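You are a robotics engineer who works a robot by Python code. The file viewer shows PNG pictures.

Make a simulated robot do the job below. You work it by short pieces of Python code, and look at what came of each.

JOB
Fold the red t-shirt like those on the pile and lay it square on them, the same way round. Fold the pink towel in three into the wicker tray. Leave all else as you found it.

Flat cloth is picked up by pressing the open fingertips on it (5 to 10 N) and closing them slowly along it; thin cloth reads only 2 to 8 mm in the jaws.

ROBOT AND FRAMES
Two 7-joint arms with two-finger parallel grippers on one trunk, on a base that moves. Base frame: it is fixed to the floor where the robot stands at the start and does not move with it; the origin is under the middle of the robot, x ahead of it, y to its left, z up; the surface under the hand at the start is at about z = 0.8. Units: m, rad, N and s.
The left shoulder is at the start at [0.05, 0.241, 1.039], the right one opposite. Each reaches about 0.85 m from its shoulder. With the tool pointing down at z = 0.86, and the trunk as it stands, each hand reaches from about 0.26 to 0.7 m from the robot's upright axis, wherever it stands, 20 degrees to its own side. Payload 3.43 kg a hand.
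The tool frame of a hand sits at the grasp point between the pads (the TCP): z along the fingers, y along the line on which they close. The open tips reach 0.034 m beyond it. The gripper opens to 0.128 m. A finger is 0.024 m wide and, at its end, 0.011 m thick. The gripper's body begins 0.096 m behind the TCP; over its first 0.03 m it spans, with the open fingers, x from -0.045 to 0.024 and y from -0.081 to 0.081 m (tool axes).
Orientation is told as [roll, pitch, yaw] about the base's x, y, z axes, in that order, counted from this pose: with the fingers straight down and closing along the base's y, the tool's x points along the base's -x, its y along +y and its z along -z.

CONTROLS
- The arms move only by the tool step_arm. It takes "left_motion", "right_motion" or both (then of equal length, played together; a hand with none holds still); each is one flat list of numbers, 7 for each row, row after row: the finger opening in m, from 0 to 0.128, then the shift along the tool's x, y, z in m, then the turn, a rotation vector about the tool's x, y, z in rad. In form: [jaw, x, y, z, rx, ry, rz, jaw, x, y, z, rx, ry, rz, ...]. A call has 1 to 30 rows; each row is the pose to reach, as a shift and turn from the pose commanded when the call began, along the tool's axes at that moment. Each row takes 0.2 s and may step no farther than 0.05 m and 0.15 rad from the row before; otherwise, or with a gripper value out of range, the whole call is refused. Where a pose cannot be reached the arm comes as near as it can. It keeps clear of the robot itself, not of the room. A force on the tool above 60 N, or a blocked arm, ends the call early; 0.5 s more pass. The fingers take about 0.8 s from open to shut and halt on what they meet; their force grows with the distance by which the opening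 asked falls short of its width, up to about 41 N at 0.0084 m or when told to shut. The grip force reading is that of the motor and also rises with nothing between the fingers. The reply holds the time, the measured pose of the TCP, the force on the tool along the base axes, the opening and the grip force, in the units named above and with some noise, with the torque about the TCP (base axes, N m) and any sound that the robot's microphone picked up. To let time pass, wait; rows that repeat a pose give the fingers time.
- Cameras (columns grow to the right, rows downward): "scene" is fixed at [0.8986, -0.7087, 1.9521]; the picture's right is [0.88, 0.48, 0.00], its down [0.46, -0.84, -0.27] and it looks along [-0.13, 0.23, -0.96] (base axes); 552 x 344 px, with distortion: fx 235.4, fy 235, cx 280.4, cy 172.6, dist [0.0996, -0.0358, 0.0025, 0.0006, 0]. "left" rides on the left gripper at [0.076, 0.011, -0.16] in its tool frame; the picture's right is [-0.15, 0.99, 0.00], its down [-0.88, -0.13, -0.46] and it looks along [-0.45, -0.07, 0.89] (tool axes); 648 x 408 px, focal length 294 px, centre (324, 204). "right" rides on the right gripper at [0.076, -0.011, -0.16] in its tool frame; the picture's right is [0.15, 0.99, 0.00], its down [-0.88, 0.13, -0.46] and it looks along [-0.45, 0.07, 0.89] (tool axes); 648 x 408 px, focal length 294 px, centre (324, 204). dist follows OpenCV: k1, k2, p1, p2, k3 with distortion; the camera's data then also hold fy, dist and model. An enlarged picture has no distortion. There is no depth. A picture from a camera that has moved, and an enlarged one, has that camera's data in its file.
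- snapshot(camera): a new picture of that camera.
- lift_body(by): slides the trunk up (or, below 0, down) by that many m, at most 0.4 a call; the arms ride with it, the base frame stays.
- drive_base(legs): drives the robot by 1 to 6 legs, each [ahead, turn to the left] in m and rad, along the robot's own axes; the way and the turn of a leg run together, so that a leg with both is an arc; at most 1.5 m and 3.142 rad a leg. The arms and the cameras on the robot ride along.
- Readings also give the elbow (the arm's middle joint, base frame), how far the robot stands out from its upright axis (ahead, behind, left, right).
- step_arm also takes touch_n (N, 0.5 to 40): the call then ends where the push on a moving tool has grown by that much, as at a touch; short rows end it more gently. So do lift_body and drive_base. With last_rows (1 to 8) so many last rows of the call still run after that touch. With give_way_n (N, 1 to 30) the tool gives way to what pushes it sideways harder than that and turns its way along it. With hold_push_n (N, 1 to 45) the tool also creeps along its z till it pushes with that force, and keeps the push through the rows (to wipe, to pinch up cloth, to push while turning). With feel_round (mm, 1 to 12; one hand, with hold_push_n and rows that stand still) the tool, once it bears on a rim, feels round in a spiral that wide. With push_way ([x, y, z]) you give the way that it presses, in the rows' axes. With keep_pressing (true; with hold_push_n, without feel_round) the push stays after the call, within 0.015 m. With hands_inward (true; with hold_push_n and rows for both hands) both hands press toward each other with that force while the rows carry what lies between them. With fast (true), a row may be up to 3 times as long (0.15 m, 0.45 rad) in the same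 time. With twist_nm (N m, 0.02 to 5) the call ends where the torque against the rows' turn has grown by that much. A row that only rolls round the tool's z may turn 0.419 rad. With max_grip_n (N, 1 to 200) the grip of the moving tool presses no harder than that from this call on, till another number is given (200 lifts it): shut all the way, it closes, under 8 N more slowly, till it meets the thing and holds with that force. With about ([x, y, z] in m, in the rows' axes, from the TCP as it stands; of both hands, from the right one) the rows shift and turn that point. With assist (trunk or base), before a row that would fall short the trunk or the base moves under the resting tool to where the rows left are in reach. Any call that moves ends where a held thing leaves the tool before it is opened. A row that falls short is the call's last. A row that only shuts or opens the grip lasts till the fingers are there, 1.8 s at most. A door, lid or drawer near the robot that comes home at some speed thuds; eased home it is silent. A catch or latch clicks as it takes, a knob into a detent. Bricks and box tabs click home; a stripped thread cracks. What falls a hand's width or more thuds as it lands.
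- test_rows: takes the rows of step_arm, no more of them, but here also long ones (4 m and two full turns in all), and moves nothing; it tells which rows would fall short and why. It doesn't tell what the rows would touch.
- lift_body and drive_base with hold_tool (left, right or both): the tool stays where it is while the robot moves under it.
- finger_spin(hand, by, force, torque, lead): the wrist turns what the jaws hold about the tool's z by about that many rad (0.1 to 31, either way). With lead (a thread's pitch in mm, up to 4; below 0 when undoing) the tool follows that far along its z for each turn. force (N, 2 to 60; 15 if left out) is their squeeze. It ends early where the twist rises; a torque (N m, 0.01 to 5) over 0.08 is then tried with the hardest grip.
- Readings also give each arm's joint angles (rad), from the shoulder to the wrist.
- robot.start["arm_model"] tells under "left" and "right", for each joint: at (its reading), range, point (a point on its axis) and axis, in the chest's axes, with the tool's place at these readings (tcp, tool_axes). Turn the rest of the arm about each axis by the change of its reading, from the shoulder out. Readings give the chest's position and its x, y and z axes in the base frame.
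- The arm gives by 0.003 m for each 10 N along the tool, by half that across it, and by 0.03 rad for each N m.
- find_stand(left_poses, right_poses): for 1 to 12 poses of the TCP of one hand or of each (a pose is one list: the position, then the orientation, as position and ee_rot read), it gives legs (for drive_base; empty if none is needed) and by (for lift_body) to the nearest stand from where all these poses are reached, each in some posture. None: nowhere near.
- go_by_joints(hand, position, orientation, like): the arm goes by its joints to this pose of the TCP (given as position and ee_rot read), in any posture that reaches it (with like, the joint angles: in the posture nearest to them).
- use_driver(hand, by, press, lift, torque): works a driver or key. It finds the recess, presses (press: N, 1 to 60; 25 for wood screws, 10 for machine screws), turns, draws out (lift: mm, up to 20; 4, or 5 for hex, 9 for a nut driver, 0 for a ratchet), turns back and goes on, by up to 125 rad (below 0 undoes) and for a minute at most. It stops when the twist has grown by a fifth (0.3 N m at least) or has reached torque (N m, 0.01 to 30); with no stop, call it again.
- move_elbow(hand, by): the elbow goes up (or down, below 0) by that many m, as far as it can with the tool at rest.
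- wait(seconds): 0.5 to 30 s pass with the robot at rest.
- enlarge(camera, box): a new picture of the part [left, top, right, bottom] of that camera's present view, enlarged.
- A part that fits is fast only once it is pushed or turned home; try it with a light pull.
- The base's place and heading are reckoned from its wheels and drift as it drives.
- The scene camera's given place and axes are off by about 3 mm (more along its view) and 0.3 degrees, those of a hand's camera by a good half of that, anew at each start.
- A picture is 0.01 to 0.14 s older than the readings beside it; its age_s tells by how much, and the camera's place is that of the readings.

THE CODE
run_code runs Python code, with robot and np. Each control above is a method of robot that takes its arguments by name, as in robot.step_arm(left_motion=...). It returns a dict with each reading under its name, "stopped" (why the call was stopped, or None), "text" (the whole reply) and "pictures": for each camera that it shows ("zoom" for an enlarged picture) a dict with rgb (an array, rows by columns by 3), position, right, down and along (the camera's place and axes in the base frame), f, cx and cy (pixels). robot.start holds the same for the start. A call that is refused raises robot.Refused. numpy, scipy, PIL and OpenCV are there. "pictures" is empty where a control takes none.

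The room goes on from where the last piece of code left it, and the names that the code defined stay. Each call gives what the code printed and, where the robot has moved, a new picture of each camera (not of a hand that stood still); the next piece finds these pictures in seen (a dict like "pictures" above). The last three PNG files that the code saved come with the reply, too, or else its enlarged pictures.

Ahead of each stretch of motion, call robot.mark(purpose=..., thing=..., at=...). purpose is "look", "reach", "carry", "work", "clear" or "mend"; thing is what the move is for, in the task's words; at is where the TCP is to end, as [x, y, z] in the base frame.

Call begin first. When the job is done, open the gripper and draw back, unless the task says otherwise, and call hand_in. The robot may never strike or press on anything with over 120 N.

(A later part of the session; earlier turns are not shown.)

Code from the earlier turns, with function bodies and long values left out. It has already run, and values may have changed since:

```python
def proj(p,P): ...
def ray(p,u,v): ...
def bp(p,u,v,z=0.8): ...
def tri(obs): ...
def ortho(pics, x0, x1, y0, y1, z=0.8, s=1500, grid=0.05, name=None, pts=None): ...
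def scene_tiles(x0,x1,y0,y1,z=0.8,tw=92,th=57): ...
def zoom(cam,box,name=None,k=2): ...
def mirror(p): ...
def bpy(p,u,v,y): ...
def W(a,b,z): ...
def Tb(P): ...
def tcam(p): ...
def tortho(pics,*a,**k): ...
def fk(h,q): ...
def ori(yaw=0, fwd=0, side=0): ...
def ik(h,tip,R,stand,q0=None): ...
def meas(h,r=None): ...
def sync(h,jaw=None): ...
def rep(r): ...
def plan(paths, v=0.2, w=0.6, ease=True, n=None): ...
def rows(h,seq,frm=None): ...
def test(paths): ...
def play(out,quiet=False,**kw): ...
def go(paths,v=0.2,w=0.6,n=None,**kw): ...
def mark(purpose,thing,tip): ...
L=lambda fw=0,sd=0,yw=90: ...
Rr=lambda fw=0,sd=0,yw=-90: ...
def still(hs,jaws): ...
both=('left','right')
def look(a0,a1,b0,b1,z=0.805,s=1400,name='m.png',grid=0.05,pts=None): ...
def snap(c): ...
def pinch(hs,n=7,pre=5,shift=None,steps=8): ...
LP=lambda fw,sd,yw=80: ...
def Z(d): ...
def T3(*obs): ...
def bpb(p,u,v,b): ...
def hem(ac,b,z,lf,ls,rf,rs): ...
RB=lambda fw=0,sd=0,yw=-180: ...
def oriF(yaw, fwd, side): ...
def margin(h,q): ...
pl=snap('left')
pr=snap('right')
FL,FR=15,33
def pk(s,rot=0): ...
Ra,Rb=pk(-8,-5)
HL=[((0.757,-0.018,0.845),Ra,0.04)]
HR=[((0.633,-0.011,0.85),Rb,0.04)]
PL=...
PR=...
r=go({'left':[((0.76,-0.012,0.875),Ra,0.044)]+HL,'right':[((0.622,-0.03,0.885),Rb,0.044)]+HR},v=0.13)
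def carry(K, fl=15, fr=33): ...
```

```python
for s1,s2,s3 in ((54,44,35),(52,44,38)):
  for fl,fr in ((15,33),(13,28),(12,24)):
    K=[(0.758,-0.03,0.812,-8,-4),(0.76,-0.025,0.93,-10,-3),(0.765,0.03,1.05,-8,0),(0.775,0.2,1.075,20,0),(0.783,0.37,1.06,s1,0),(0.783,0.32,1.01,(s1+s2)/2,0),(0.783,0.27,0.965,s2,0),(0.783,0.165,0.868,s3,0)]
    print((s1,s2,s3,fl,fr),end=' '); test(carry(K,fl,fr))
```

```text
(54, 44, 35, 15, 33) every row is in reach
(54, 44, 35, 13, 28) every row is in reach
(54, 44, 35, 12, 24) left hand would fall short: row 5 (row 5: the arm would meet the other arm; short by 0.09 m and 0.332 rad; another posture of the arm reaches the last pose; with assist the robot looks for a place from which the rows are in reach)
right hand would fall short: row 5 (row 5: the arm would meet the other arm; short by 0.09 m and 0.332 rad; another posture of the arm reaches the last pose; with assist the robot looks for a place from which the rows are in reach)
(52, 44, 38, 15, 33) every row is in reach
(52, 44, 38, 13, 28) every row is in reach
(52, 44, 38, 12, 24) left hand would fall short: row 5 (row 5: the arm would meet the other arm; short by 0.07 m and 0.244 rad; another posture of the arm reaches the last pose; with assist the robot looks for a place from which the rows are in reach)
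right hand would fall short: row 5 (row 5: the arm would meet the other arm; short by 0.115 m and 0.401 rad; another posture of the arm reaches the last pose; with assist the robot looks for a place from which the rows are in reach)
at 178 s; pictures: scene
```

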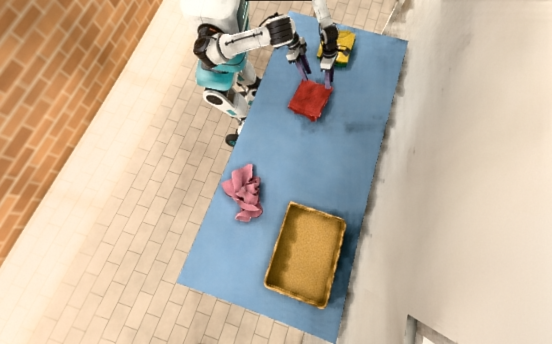

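```python
mark('reach','red t-shirt',(0.758,-0.03,0.812))
r=go({'left':[((0.756,-0.022,0.820),Ra,0.04)],'right':[((0.631,-0.013,0.823),Rb,0.04)]},v=0.08,quiet=True)
mark('work','red t-shirt',(0.758,-0.035,0.812))
r=pinch(both,n=7,pre=5,shift={'left':(-0.001,-0.015,0.001),'right':(-0.001,-0.015,0.001)})
zoom('left',[200,70,480,260],'zl.png'); zoom('right',[170,50,450,260],'zr.png'); zoom('scene',[280,60,350,130],'zs.png');
```

```text
t 182.2 stopped: None
  left tip [ 0.759 -0.037  0.81 ] z [ 0.249 -0.153 -0.956] F [-0.1  1.7  5.8] jaw 0.0076 grip 37.5 q [ 1.64 -0.15 -2.04  0.93 -1.31  0.95  0.82]
  right tip [ 0.637 -0.028  0.814] z [ 0.536 -0.163 -0.828] F [-0.7  2.8  6.2] jaw 0.0084 grip 14.3 q [ 1.94 -0.01 -2.3   1.94 -1.91  1.2  -0.9 ]
  base [0.1681, 0.002, 0.343] chest z 1.1486
at 182 s; pictures: scene, right, left, zl.png, zr.png, zs.png
```

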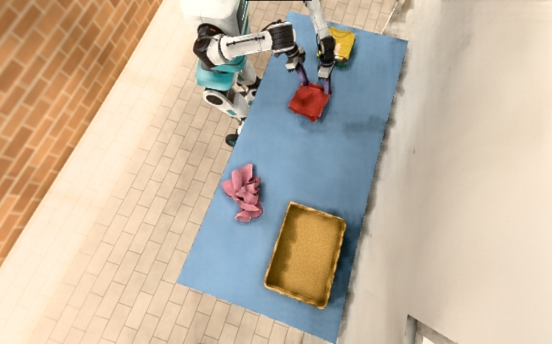

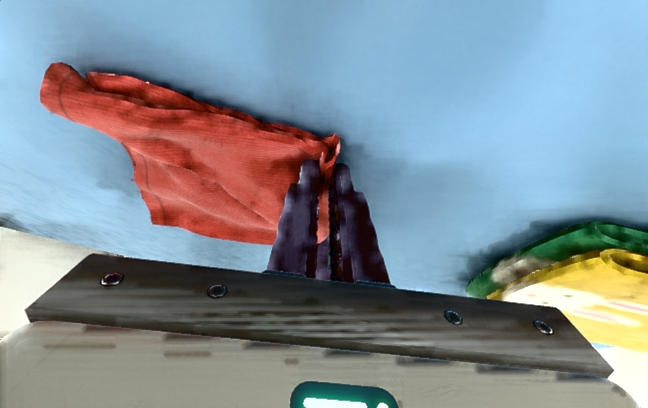

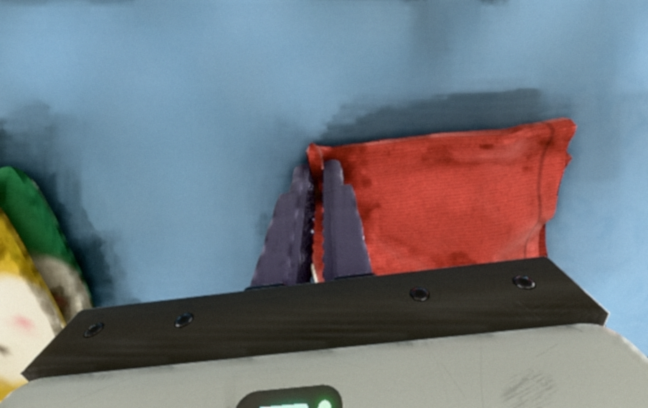

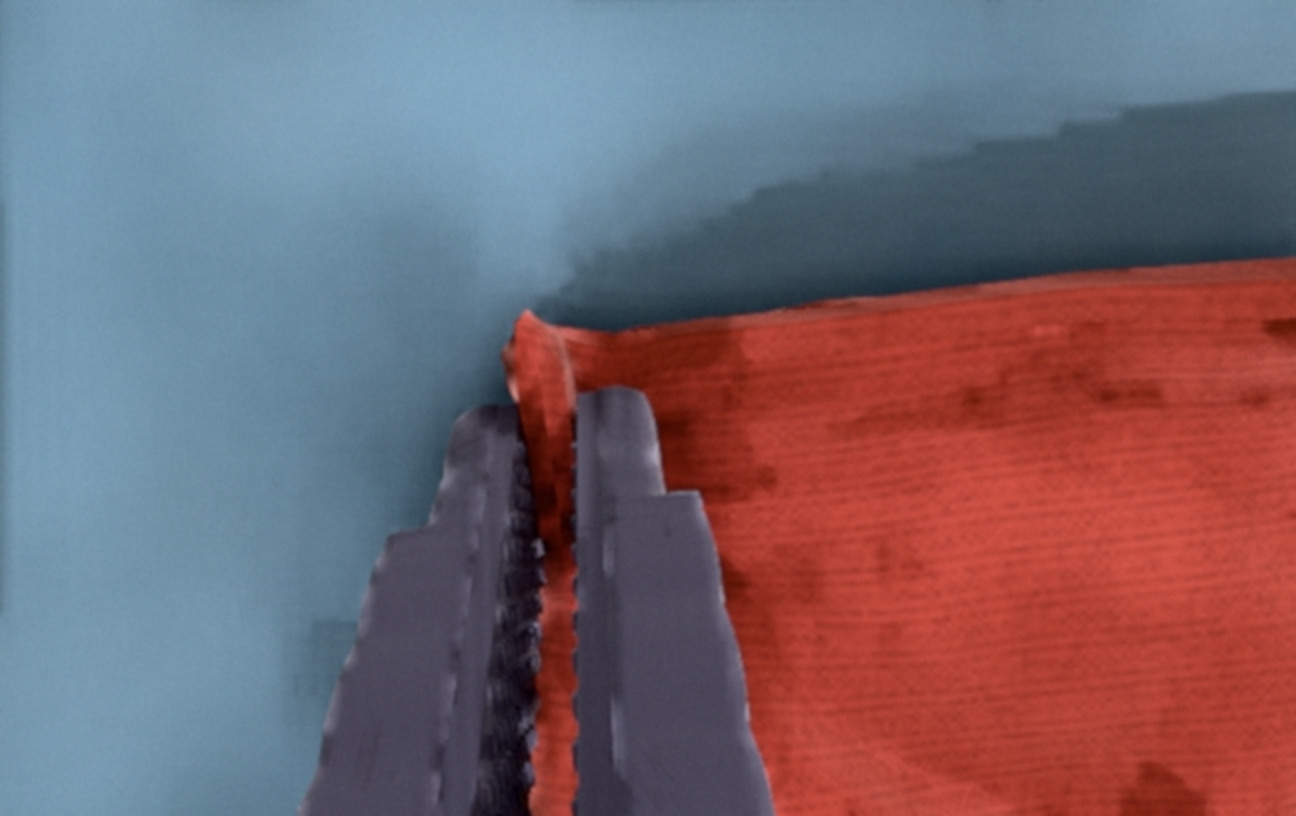

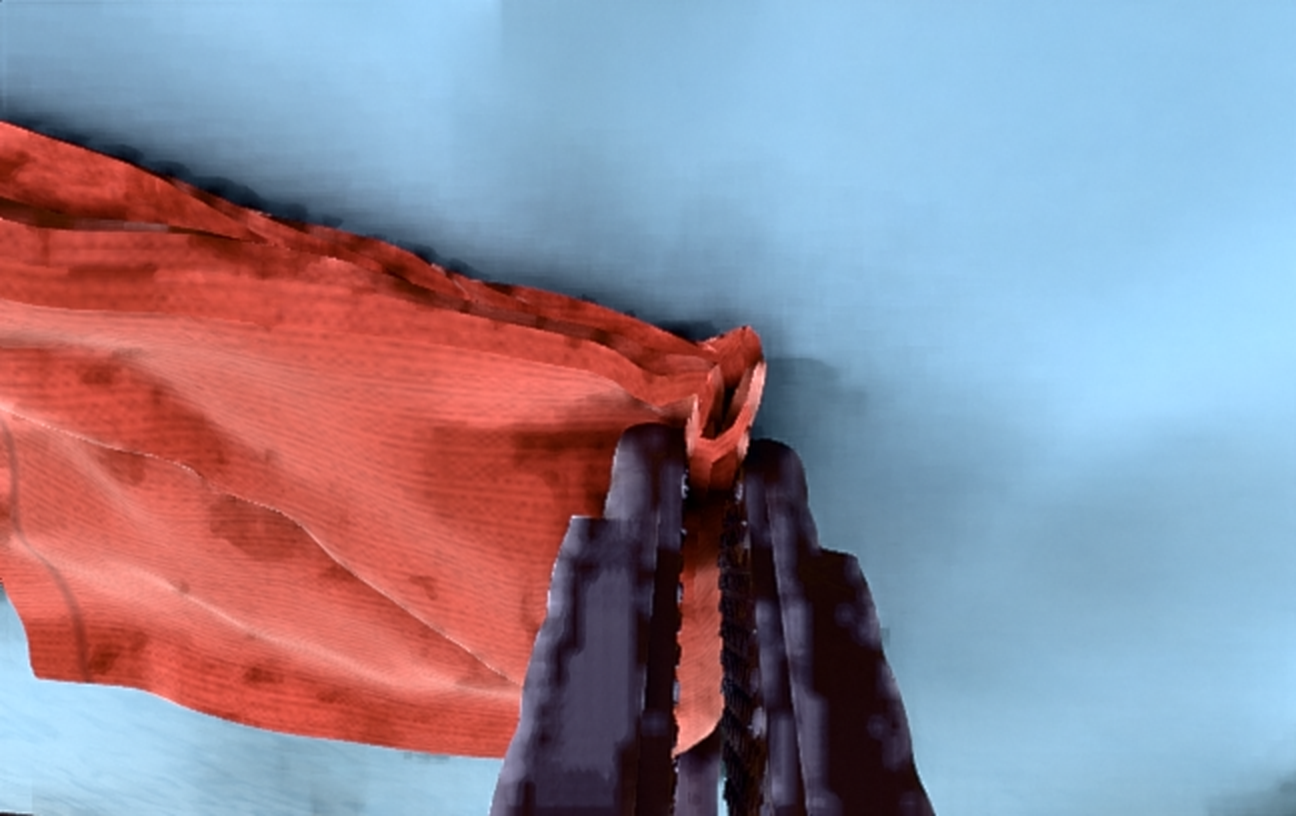

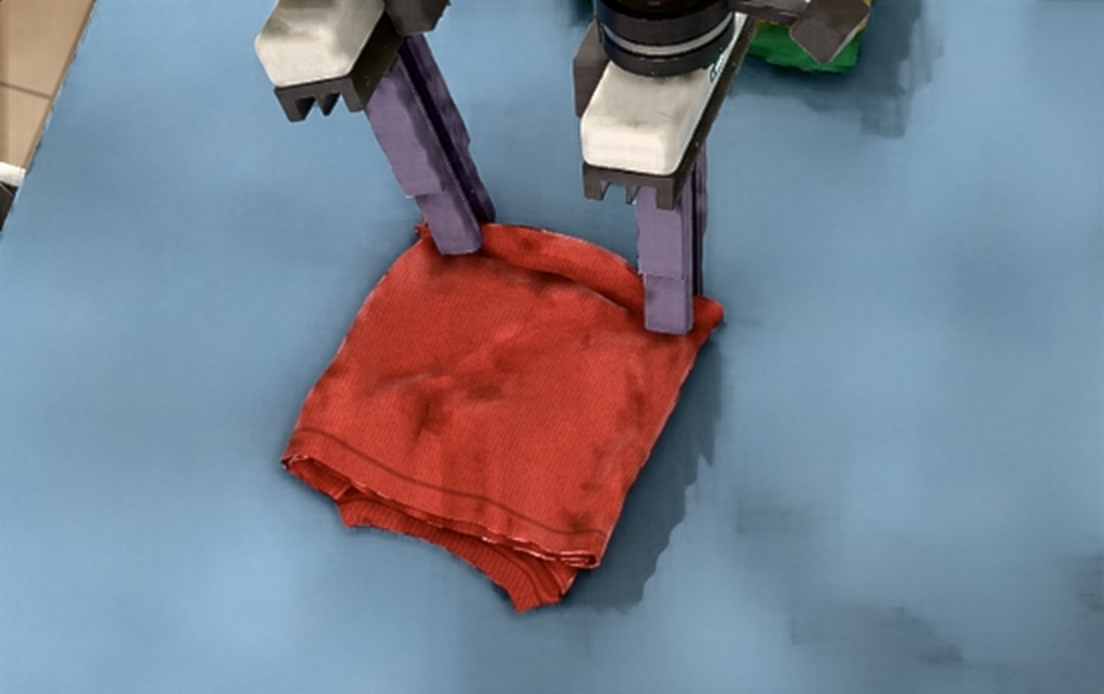

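```python
K=[(0.76,-0.03,0.93,-10,-4),(0.765,0.03,1.06,-8,-2),(0.775,0.2,1.09,20,0),(0.783,0.368,1.08,53,0)]
P=carry(K); test(P)
mark('carry','red t-shirt',(0.783,0.368,1.08))
r=go(P,v=0.14,w=0.45)
zs=zoom('scene',[290,0,380,70],'zs.png')
```

```text
every row is in reach
t 187.9 stopped: None
  left tip [0.784 0.367 1.075] z [ 0.26   0.767 -0.587] F [ 0.1 -1.7 -0.7] jaw 0.0068 grip 34.6 q [ 2.06  0.14 -2.25  1.06 -1.77  1.59  0.46]
  right tip [0.66  0.367 1.08 ] z [ 0.541  0.668 -0.511] F [ 1.1 -1.1 -1. ] jaw 0.0068 grip 9.7 q [ 1.86 -0.26 -1.66  1.24 -2.15  0.86 -0.82]
  base [0.1681, 0.002, 0.343] chest z 1.1481
at 188 s; pictures: scene, right, left, zs.png
```

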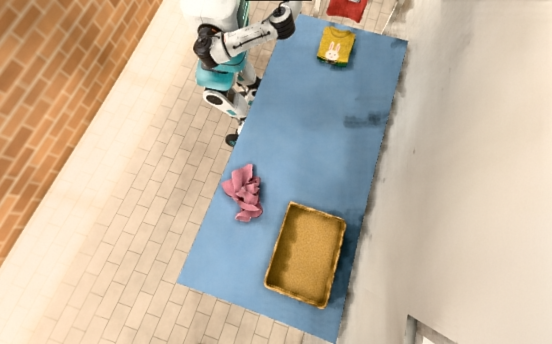

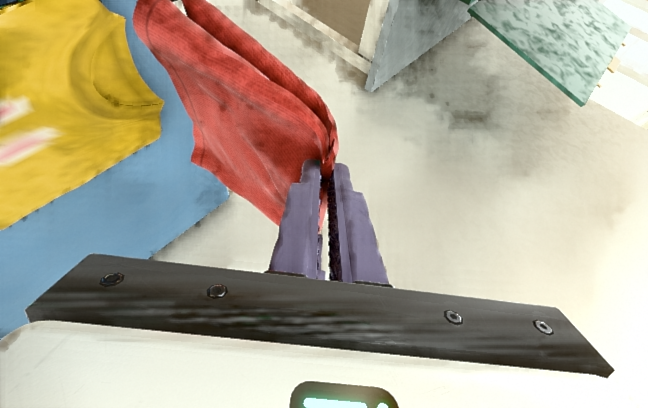

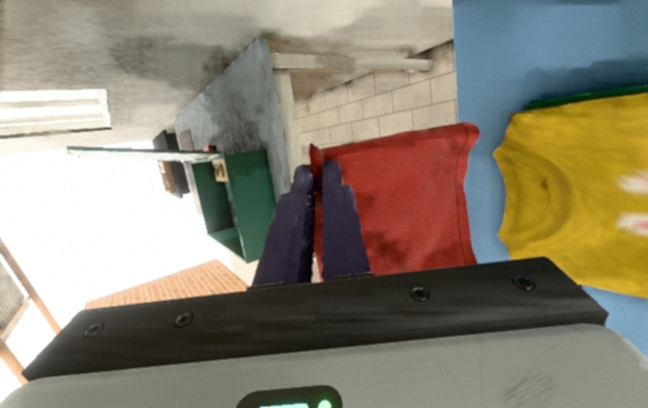

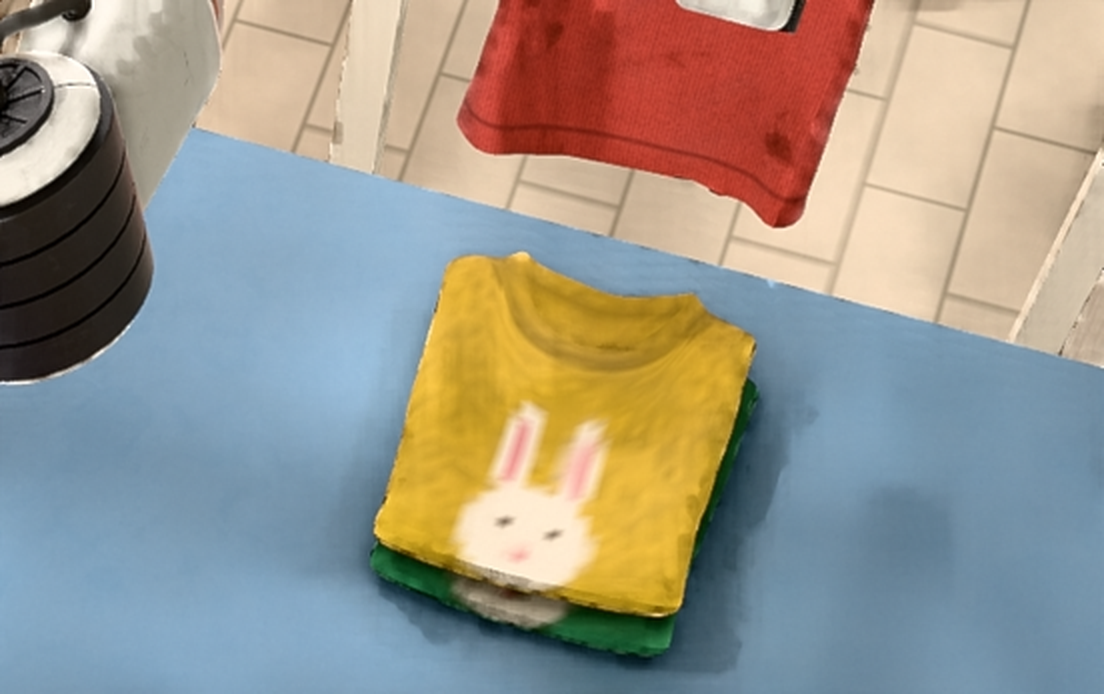

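```python
zl=zoom('left',[380,80,620,290],'zl.png'); zr=zoom('right',[80,0,380,220],'zr.png'); zs=zoom('scene',[310,0,375,50],'zs.png')
```

```text
at 190 s; pictures: zl.png, zr.png, zs.png
```

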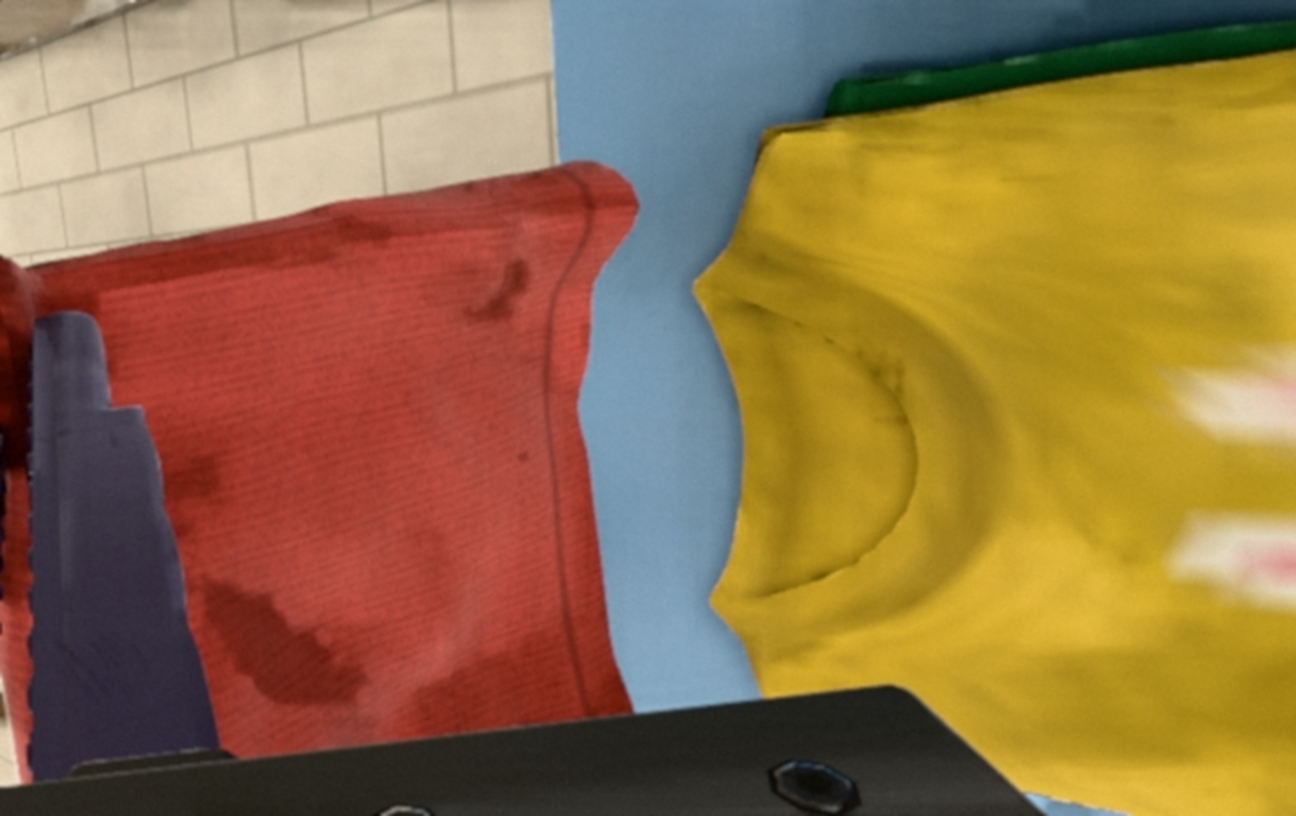

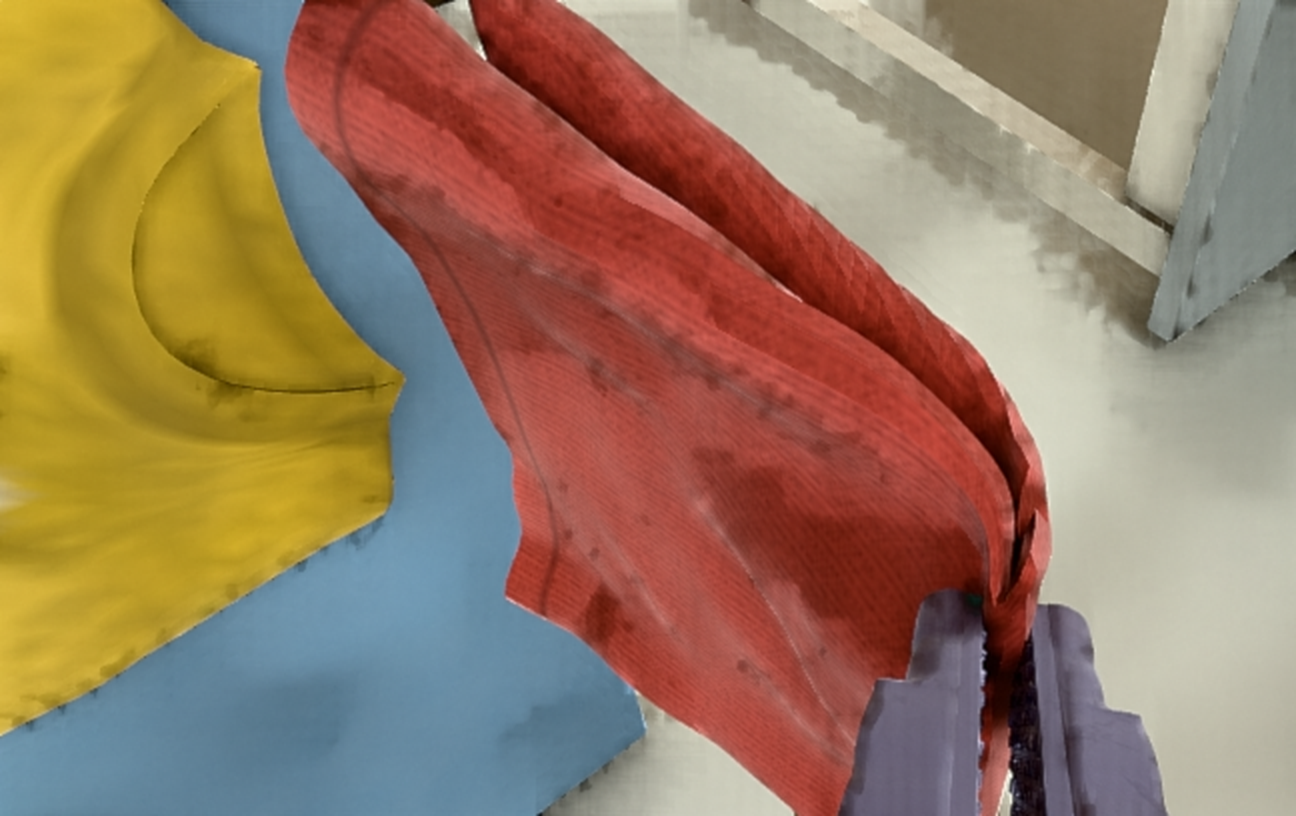

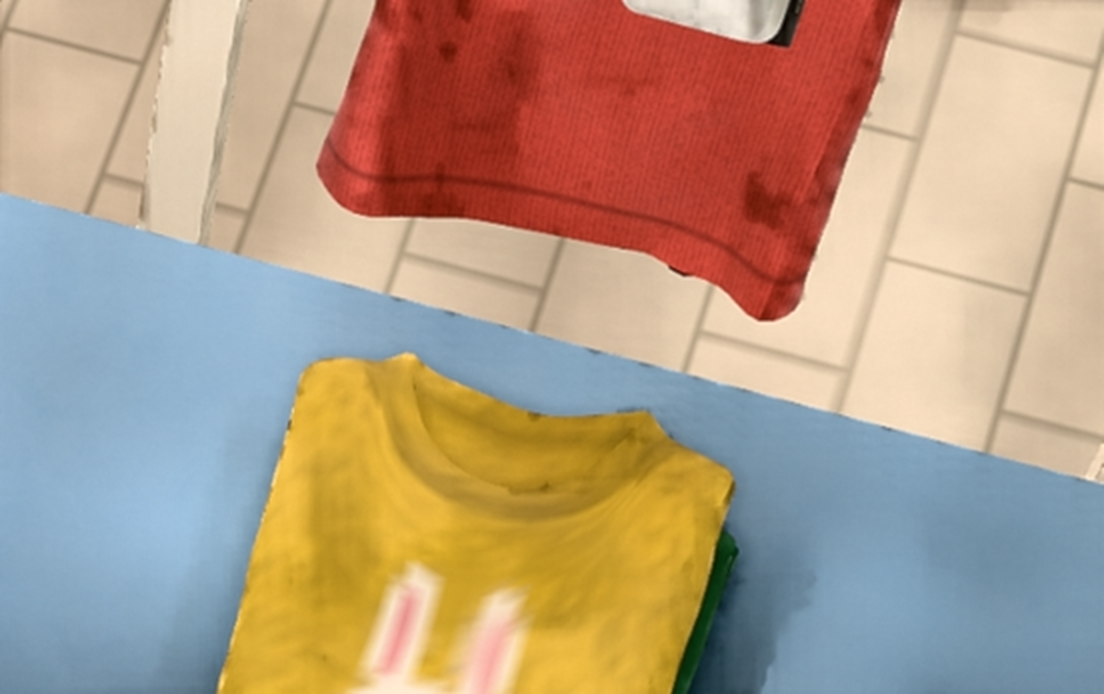

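```python
print('yellow far tip',T3((zl,695,287),(zr,403,378),(zs,648,411)))
print('yellow near tip',T3((zl,711,600),(zr,259,67),(zs,410,353)))
print('yellow far sh',T3((zl,764,130),(zr,390,510),(zs,735,478)))
print('hem far corner',T3((zl,637,205),(zr,507,597),(zs,768,320)), T3((zl,637,205),(zs,768,320)))
print('hem mid',T3((zl,592,295),(zr,518,525)))
for b in (0.36,0.38,0.40): print(b,bpb(zs,318,170,b),bpb(zs,362,215,b),bpb(zs,805,285,b),bpb(zs,683,275,b),bpb(zr,287,75,b),bpb(zl,560,165,b))
```

```text
yellow far tip (array([0.763, 0.369, 0.832]), [array([2.2, 3.5]), array([ 0.6, -1.1]), array([ 3.3, -0.1])])
yellow near tip (array([0.664, 0.367, 0.83 ]), [array([1.8, 3. ]), array([ 0.2, -2.9]), array([3.4, 0.2])])
yellow far sh (array([0.806, 0.345, 0.835]), [array([6.3, 4.1]), array([ 1.2, -1.9]), array([ 4.9, -1.8])])
hem far corner (array([0.794, 0.347, 0.903]), [array([2.5, 1. ]), array([ 0.8, -0.5]), array([ 1.1, -0.7])]) (array([0.794, 0.35 , 0.899]), [array([-0.1,  1.2]), array([0.5, 0.2])])
hem mid (array([0.773, 0.361, 0.9  ]), [array([2.9, 0. ]), array([ 2.3, -0.2])])
0.36 [0.61  0.36  0.905] [0.631 0.36  0.891] [0.803 0.36  0.909] [0.757 0.36  0.901] [0.649 0.36  0.866] [0.807 0.36  0.916]
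0.38 [0.608 0.38  0.887] [0.629 0.38  0.873] [0.803 0.38  0.892] [0.757 0.38  0.883] [0.682 0.38  0.808] [0.807 0.38  0.883]
0.4 [0.606 0.4   0.87 ] [0.627 0.4   0.856] [0.804 0.4   0.875] [0.757 0.4   0.866] [0.714 0.4   0.749] [0.807 0.4   0.849]
at 190 s; pictures: none, as the robot has not moved
```

```python
K=[(0.784,0.363,1.028,53,0.5),(0.784,0.334,0.987,50,0.5),(0.785,0.268,0.936,45,0.8),(0.785,0.20,0.887,40,1),(0.785,0.156,0.864,37,1)]
P=carry(K); test(P)
mark('carry','red t-shirt',(0.785,0.156,0.864))
r=go(P,v=0.09)
zs=zoom('scene',[300,10,375,80],'zs.png')
tortho(snap('left'),0.58,0.86,0.08,0.44,z=0.855,s=2800,grid=0.02,name='l.png');
```

```text
every row is in reach
t 193.8 stopped: None
  left tip [0.785 0.155 0.86 ] z [ 0.251  0.583 -0.773] F [-0.3 -0.5 -0.7] jaw 0.0068 grip 34.8 q [ 1.6  -0.26 -2.08  0.68 -1.78  1.52  0.74]
  right tip [0.662 0.153 0.865] z [ 0.53  0.52 -0.67] F [-0.   2.5 -1.1] jaw 0.0068 grip 9.9 q [ 1.65  0.22 -1.99  1.88 -2.56  0.92 -0.64]
  base [0.1681, 0.002, 0.343] chest z 1.1483
at 195 s; pictures: scene, right, left, zs.png, l.png
```

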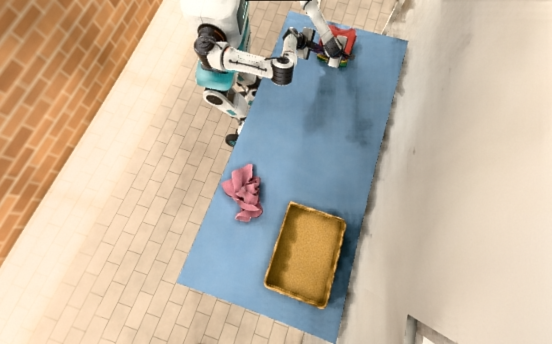

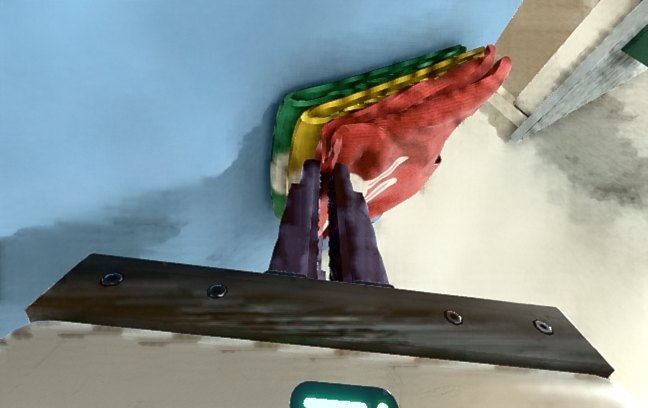

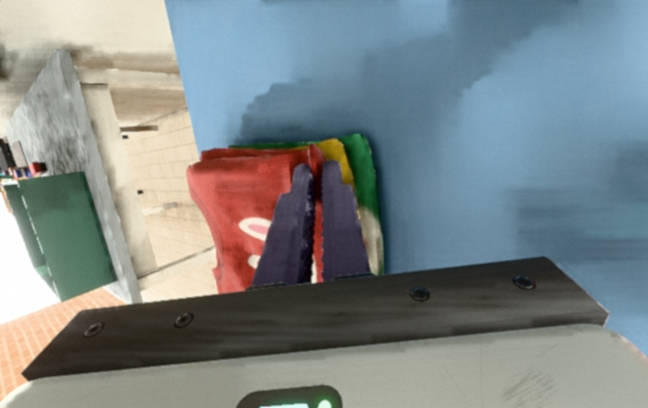

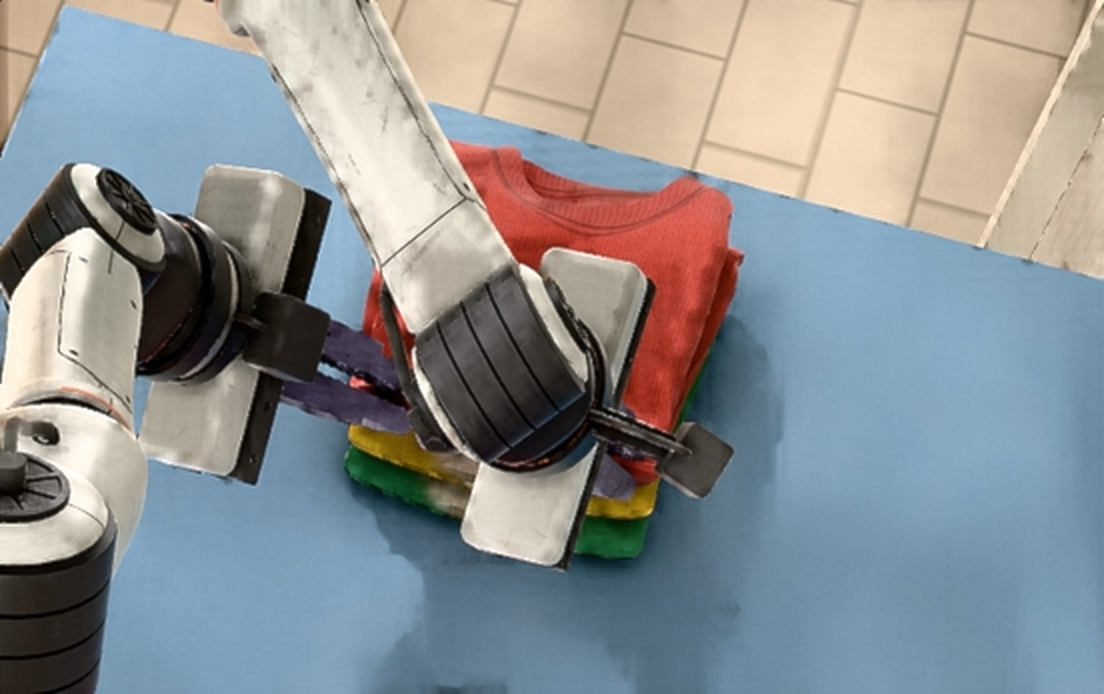

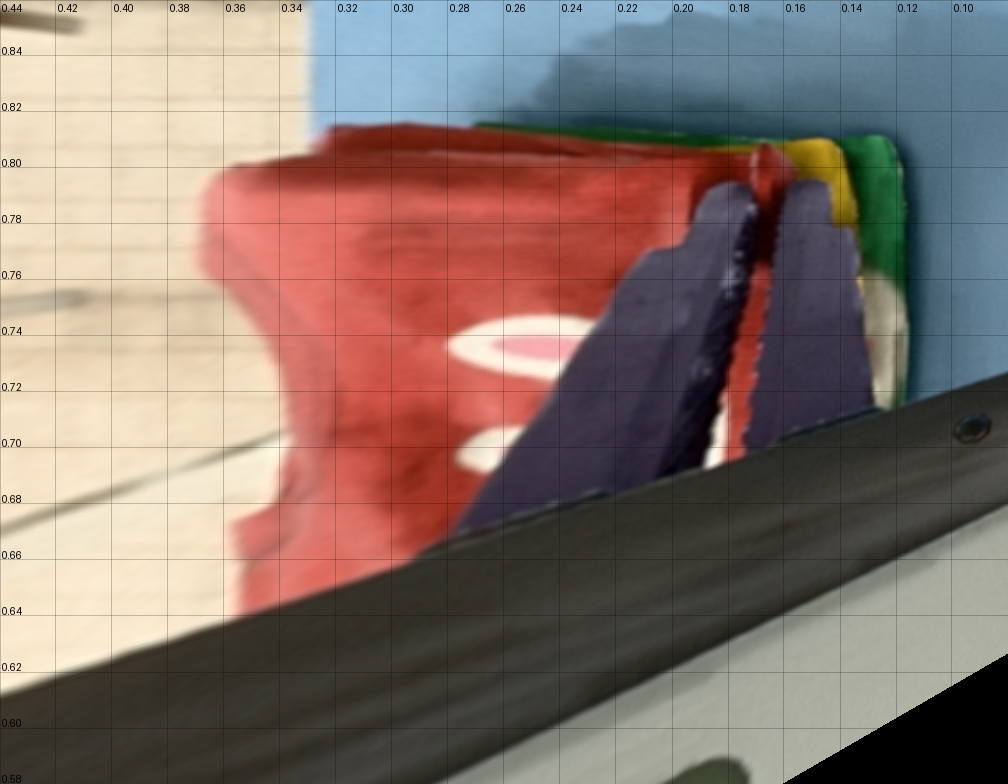

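```python
zr=zoom('right',[260,20,540,200],'zr.png'); zl=zoom('left',[170,110,400,260],'zl.png'); zs=zoom('scene',[315,15,365,55],'zs.png')
```

```text
at 198 s; pictures: zr.png, zl.png, zs.png
```

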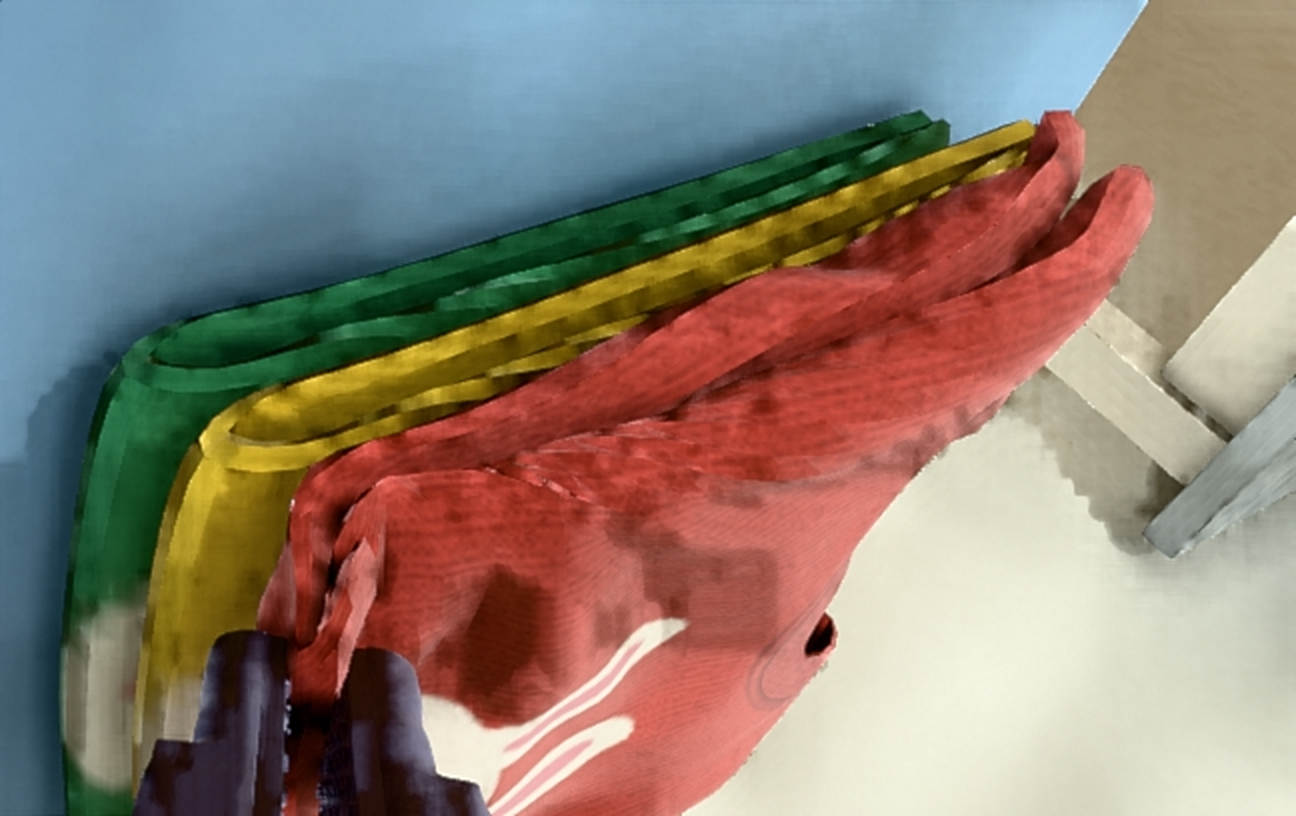

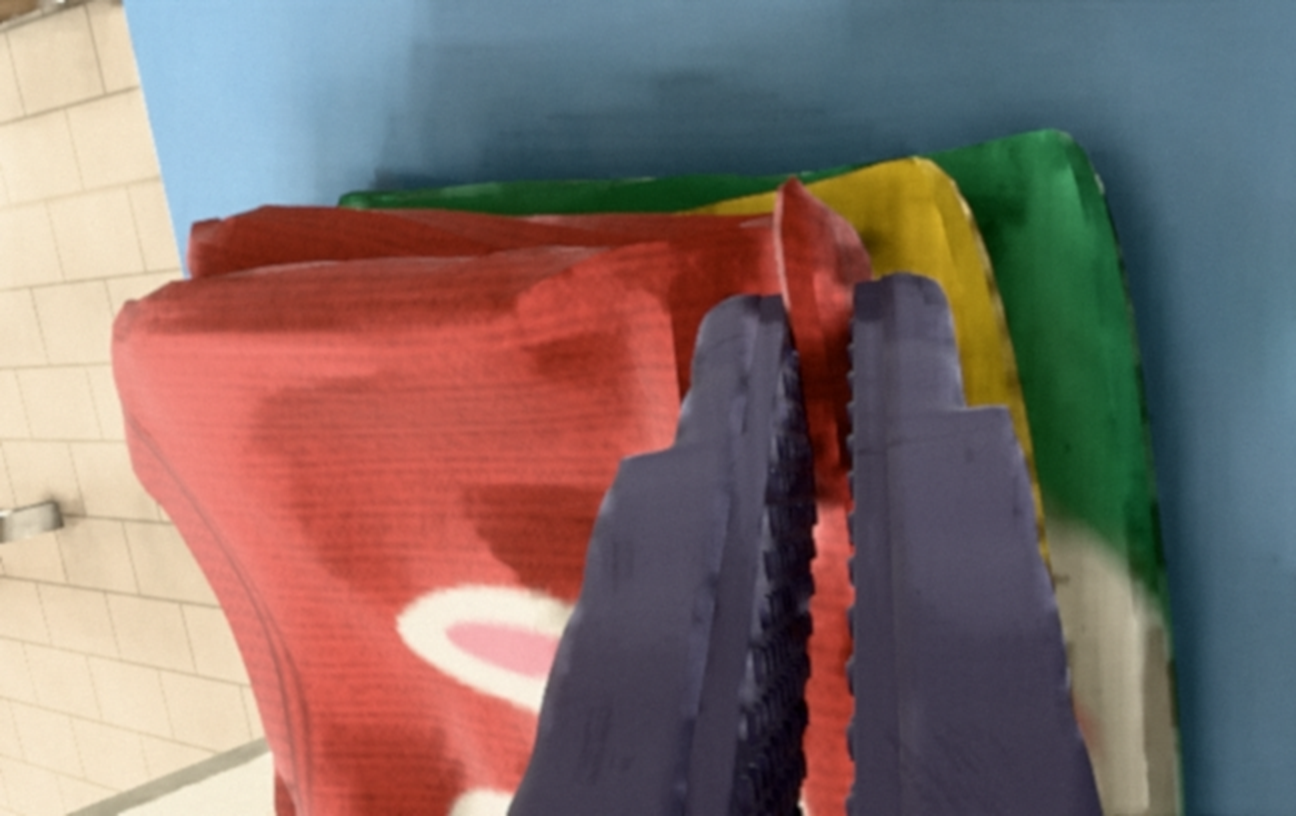

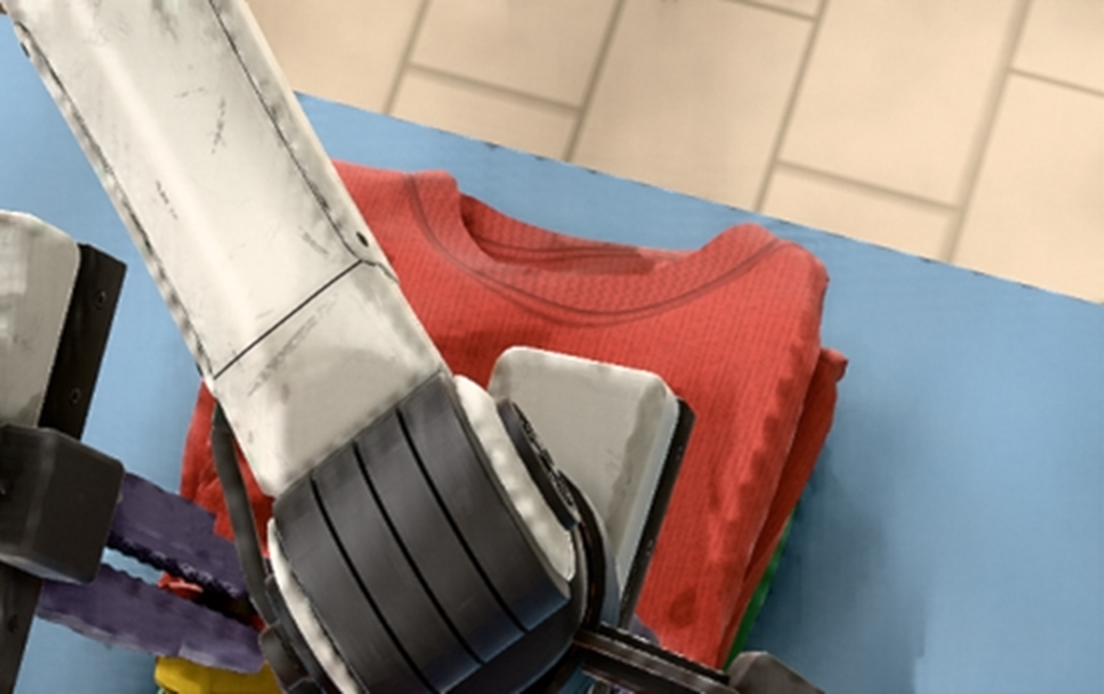

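```python
K=[(0.785,0.148,0.861,36,1),(0.785,0.141,0.859,35,1)]
P=carry(K)
K2=[((0.785,0.141,0.859,35,1),0.016),((0.785,0.140,0.859,35,1),0.026),((0.785,0.134,0.859,33,1),0.028),((0.785,0.124,0.859,30,1),0.028),((0.785,0.114,0.860,26,1),0.028),((0.784,0.104,0.866,22,1),0.028),((0.782,0.095,0.882,16,1),0.03),((0.778,0.088,0.905,9,1),0.03)]
Q=carry([k for k,j in K2]); Q={h:[(t,R,K2[i][1]) for i,(t,R,_) in enumerate(s)] for h,s in Q.items()}
test({h:P[h]+Q[h] for h in P})
mark('carry','red t-shirt',(0.785,0.141,0.859))
r=go(P,v=0.04,quiet=True)
mark('clear','red t-shirt',(0.778,0.088,0.905))
r=play(Q)
tortho(snap('left'),0.58,0.86,0.08,0.44,z=0.86,s=2800,grid=0.02,name='l.png');
zr=zoom('right',[300,40,620,260],'zr.png'); zl=zoom('left',[80,100,360,300],'zl.png')
```

```text
every row is in reach
t 206.5 stopped: None
  left tip [0.778 0.087 0.901] z [ 0.255  0.15  -0.955] F [-1.2 -0.7 -0.4] jaw 0.0312 grip 0.0 q [ 1.72 -0.02 -1.81  0.96 -1.6   1.39  0.82]
  right tip [0.656 0.085 0.906] z [ 0.538  0.146 -0.83 ] F [-0.4  0.6 -1.4] jaw 0.0281 grip 0.1 q [ 1.97  0.1  -2.    1.86 -1.92  1.16 -1.06]
  base [0.1681, 0.002, 0.343] chest z 1.1462
at 207 s; pictures: scene, right, left, l.png, zr.png, zl.png
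```

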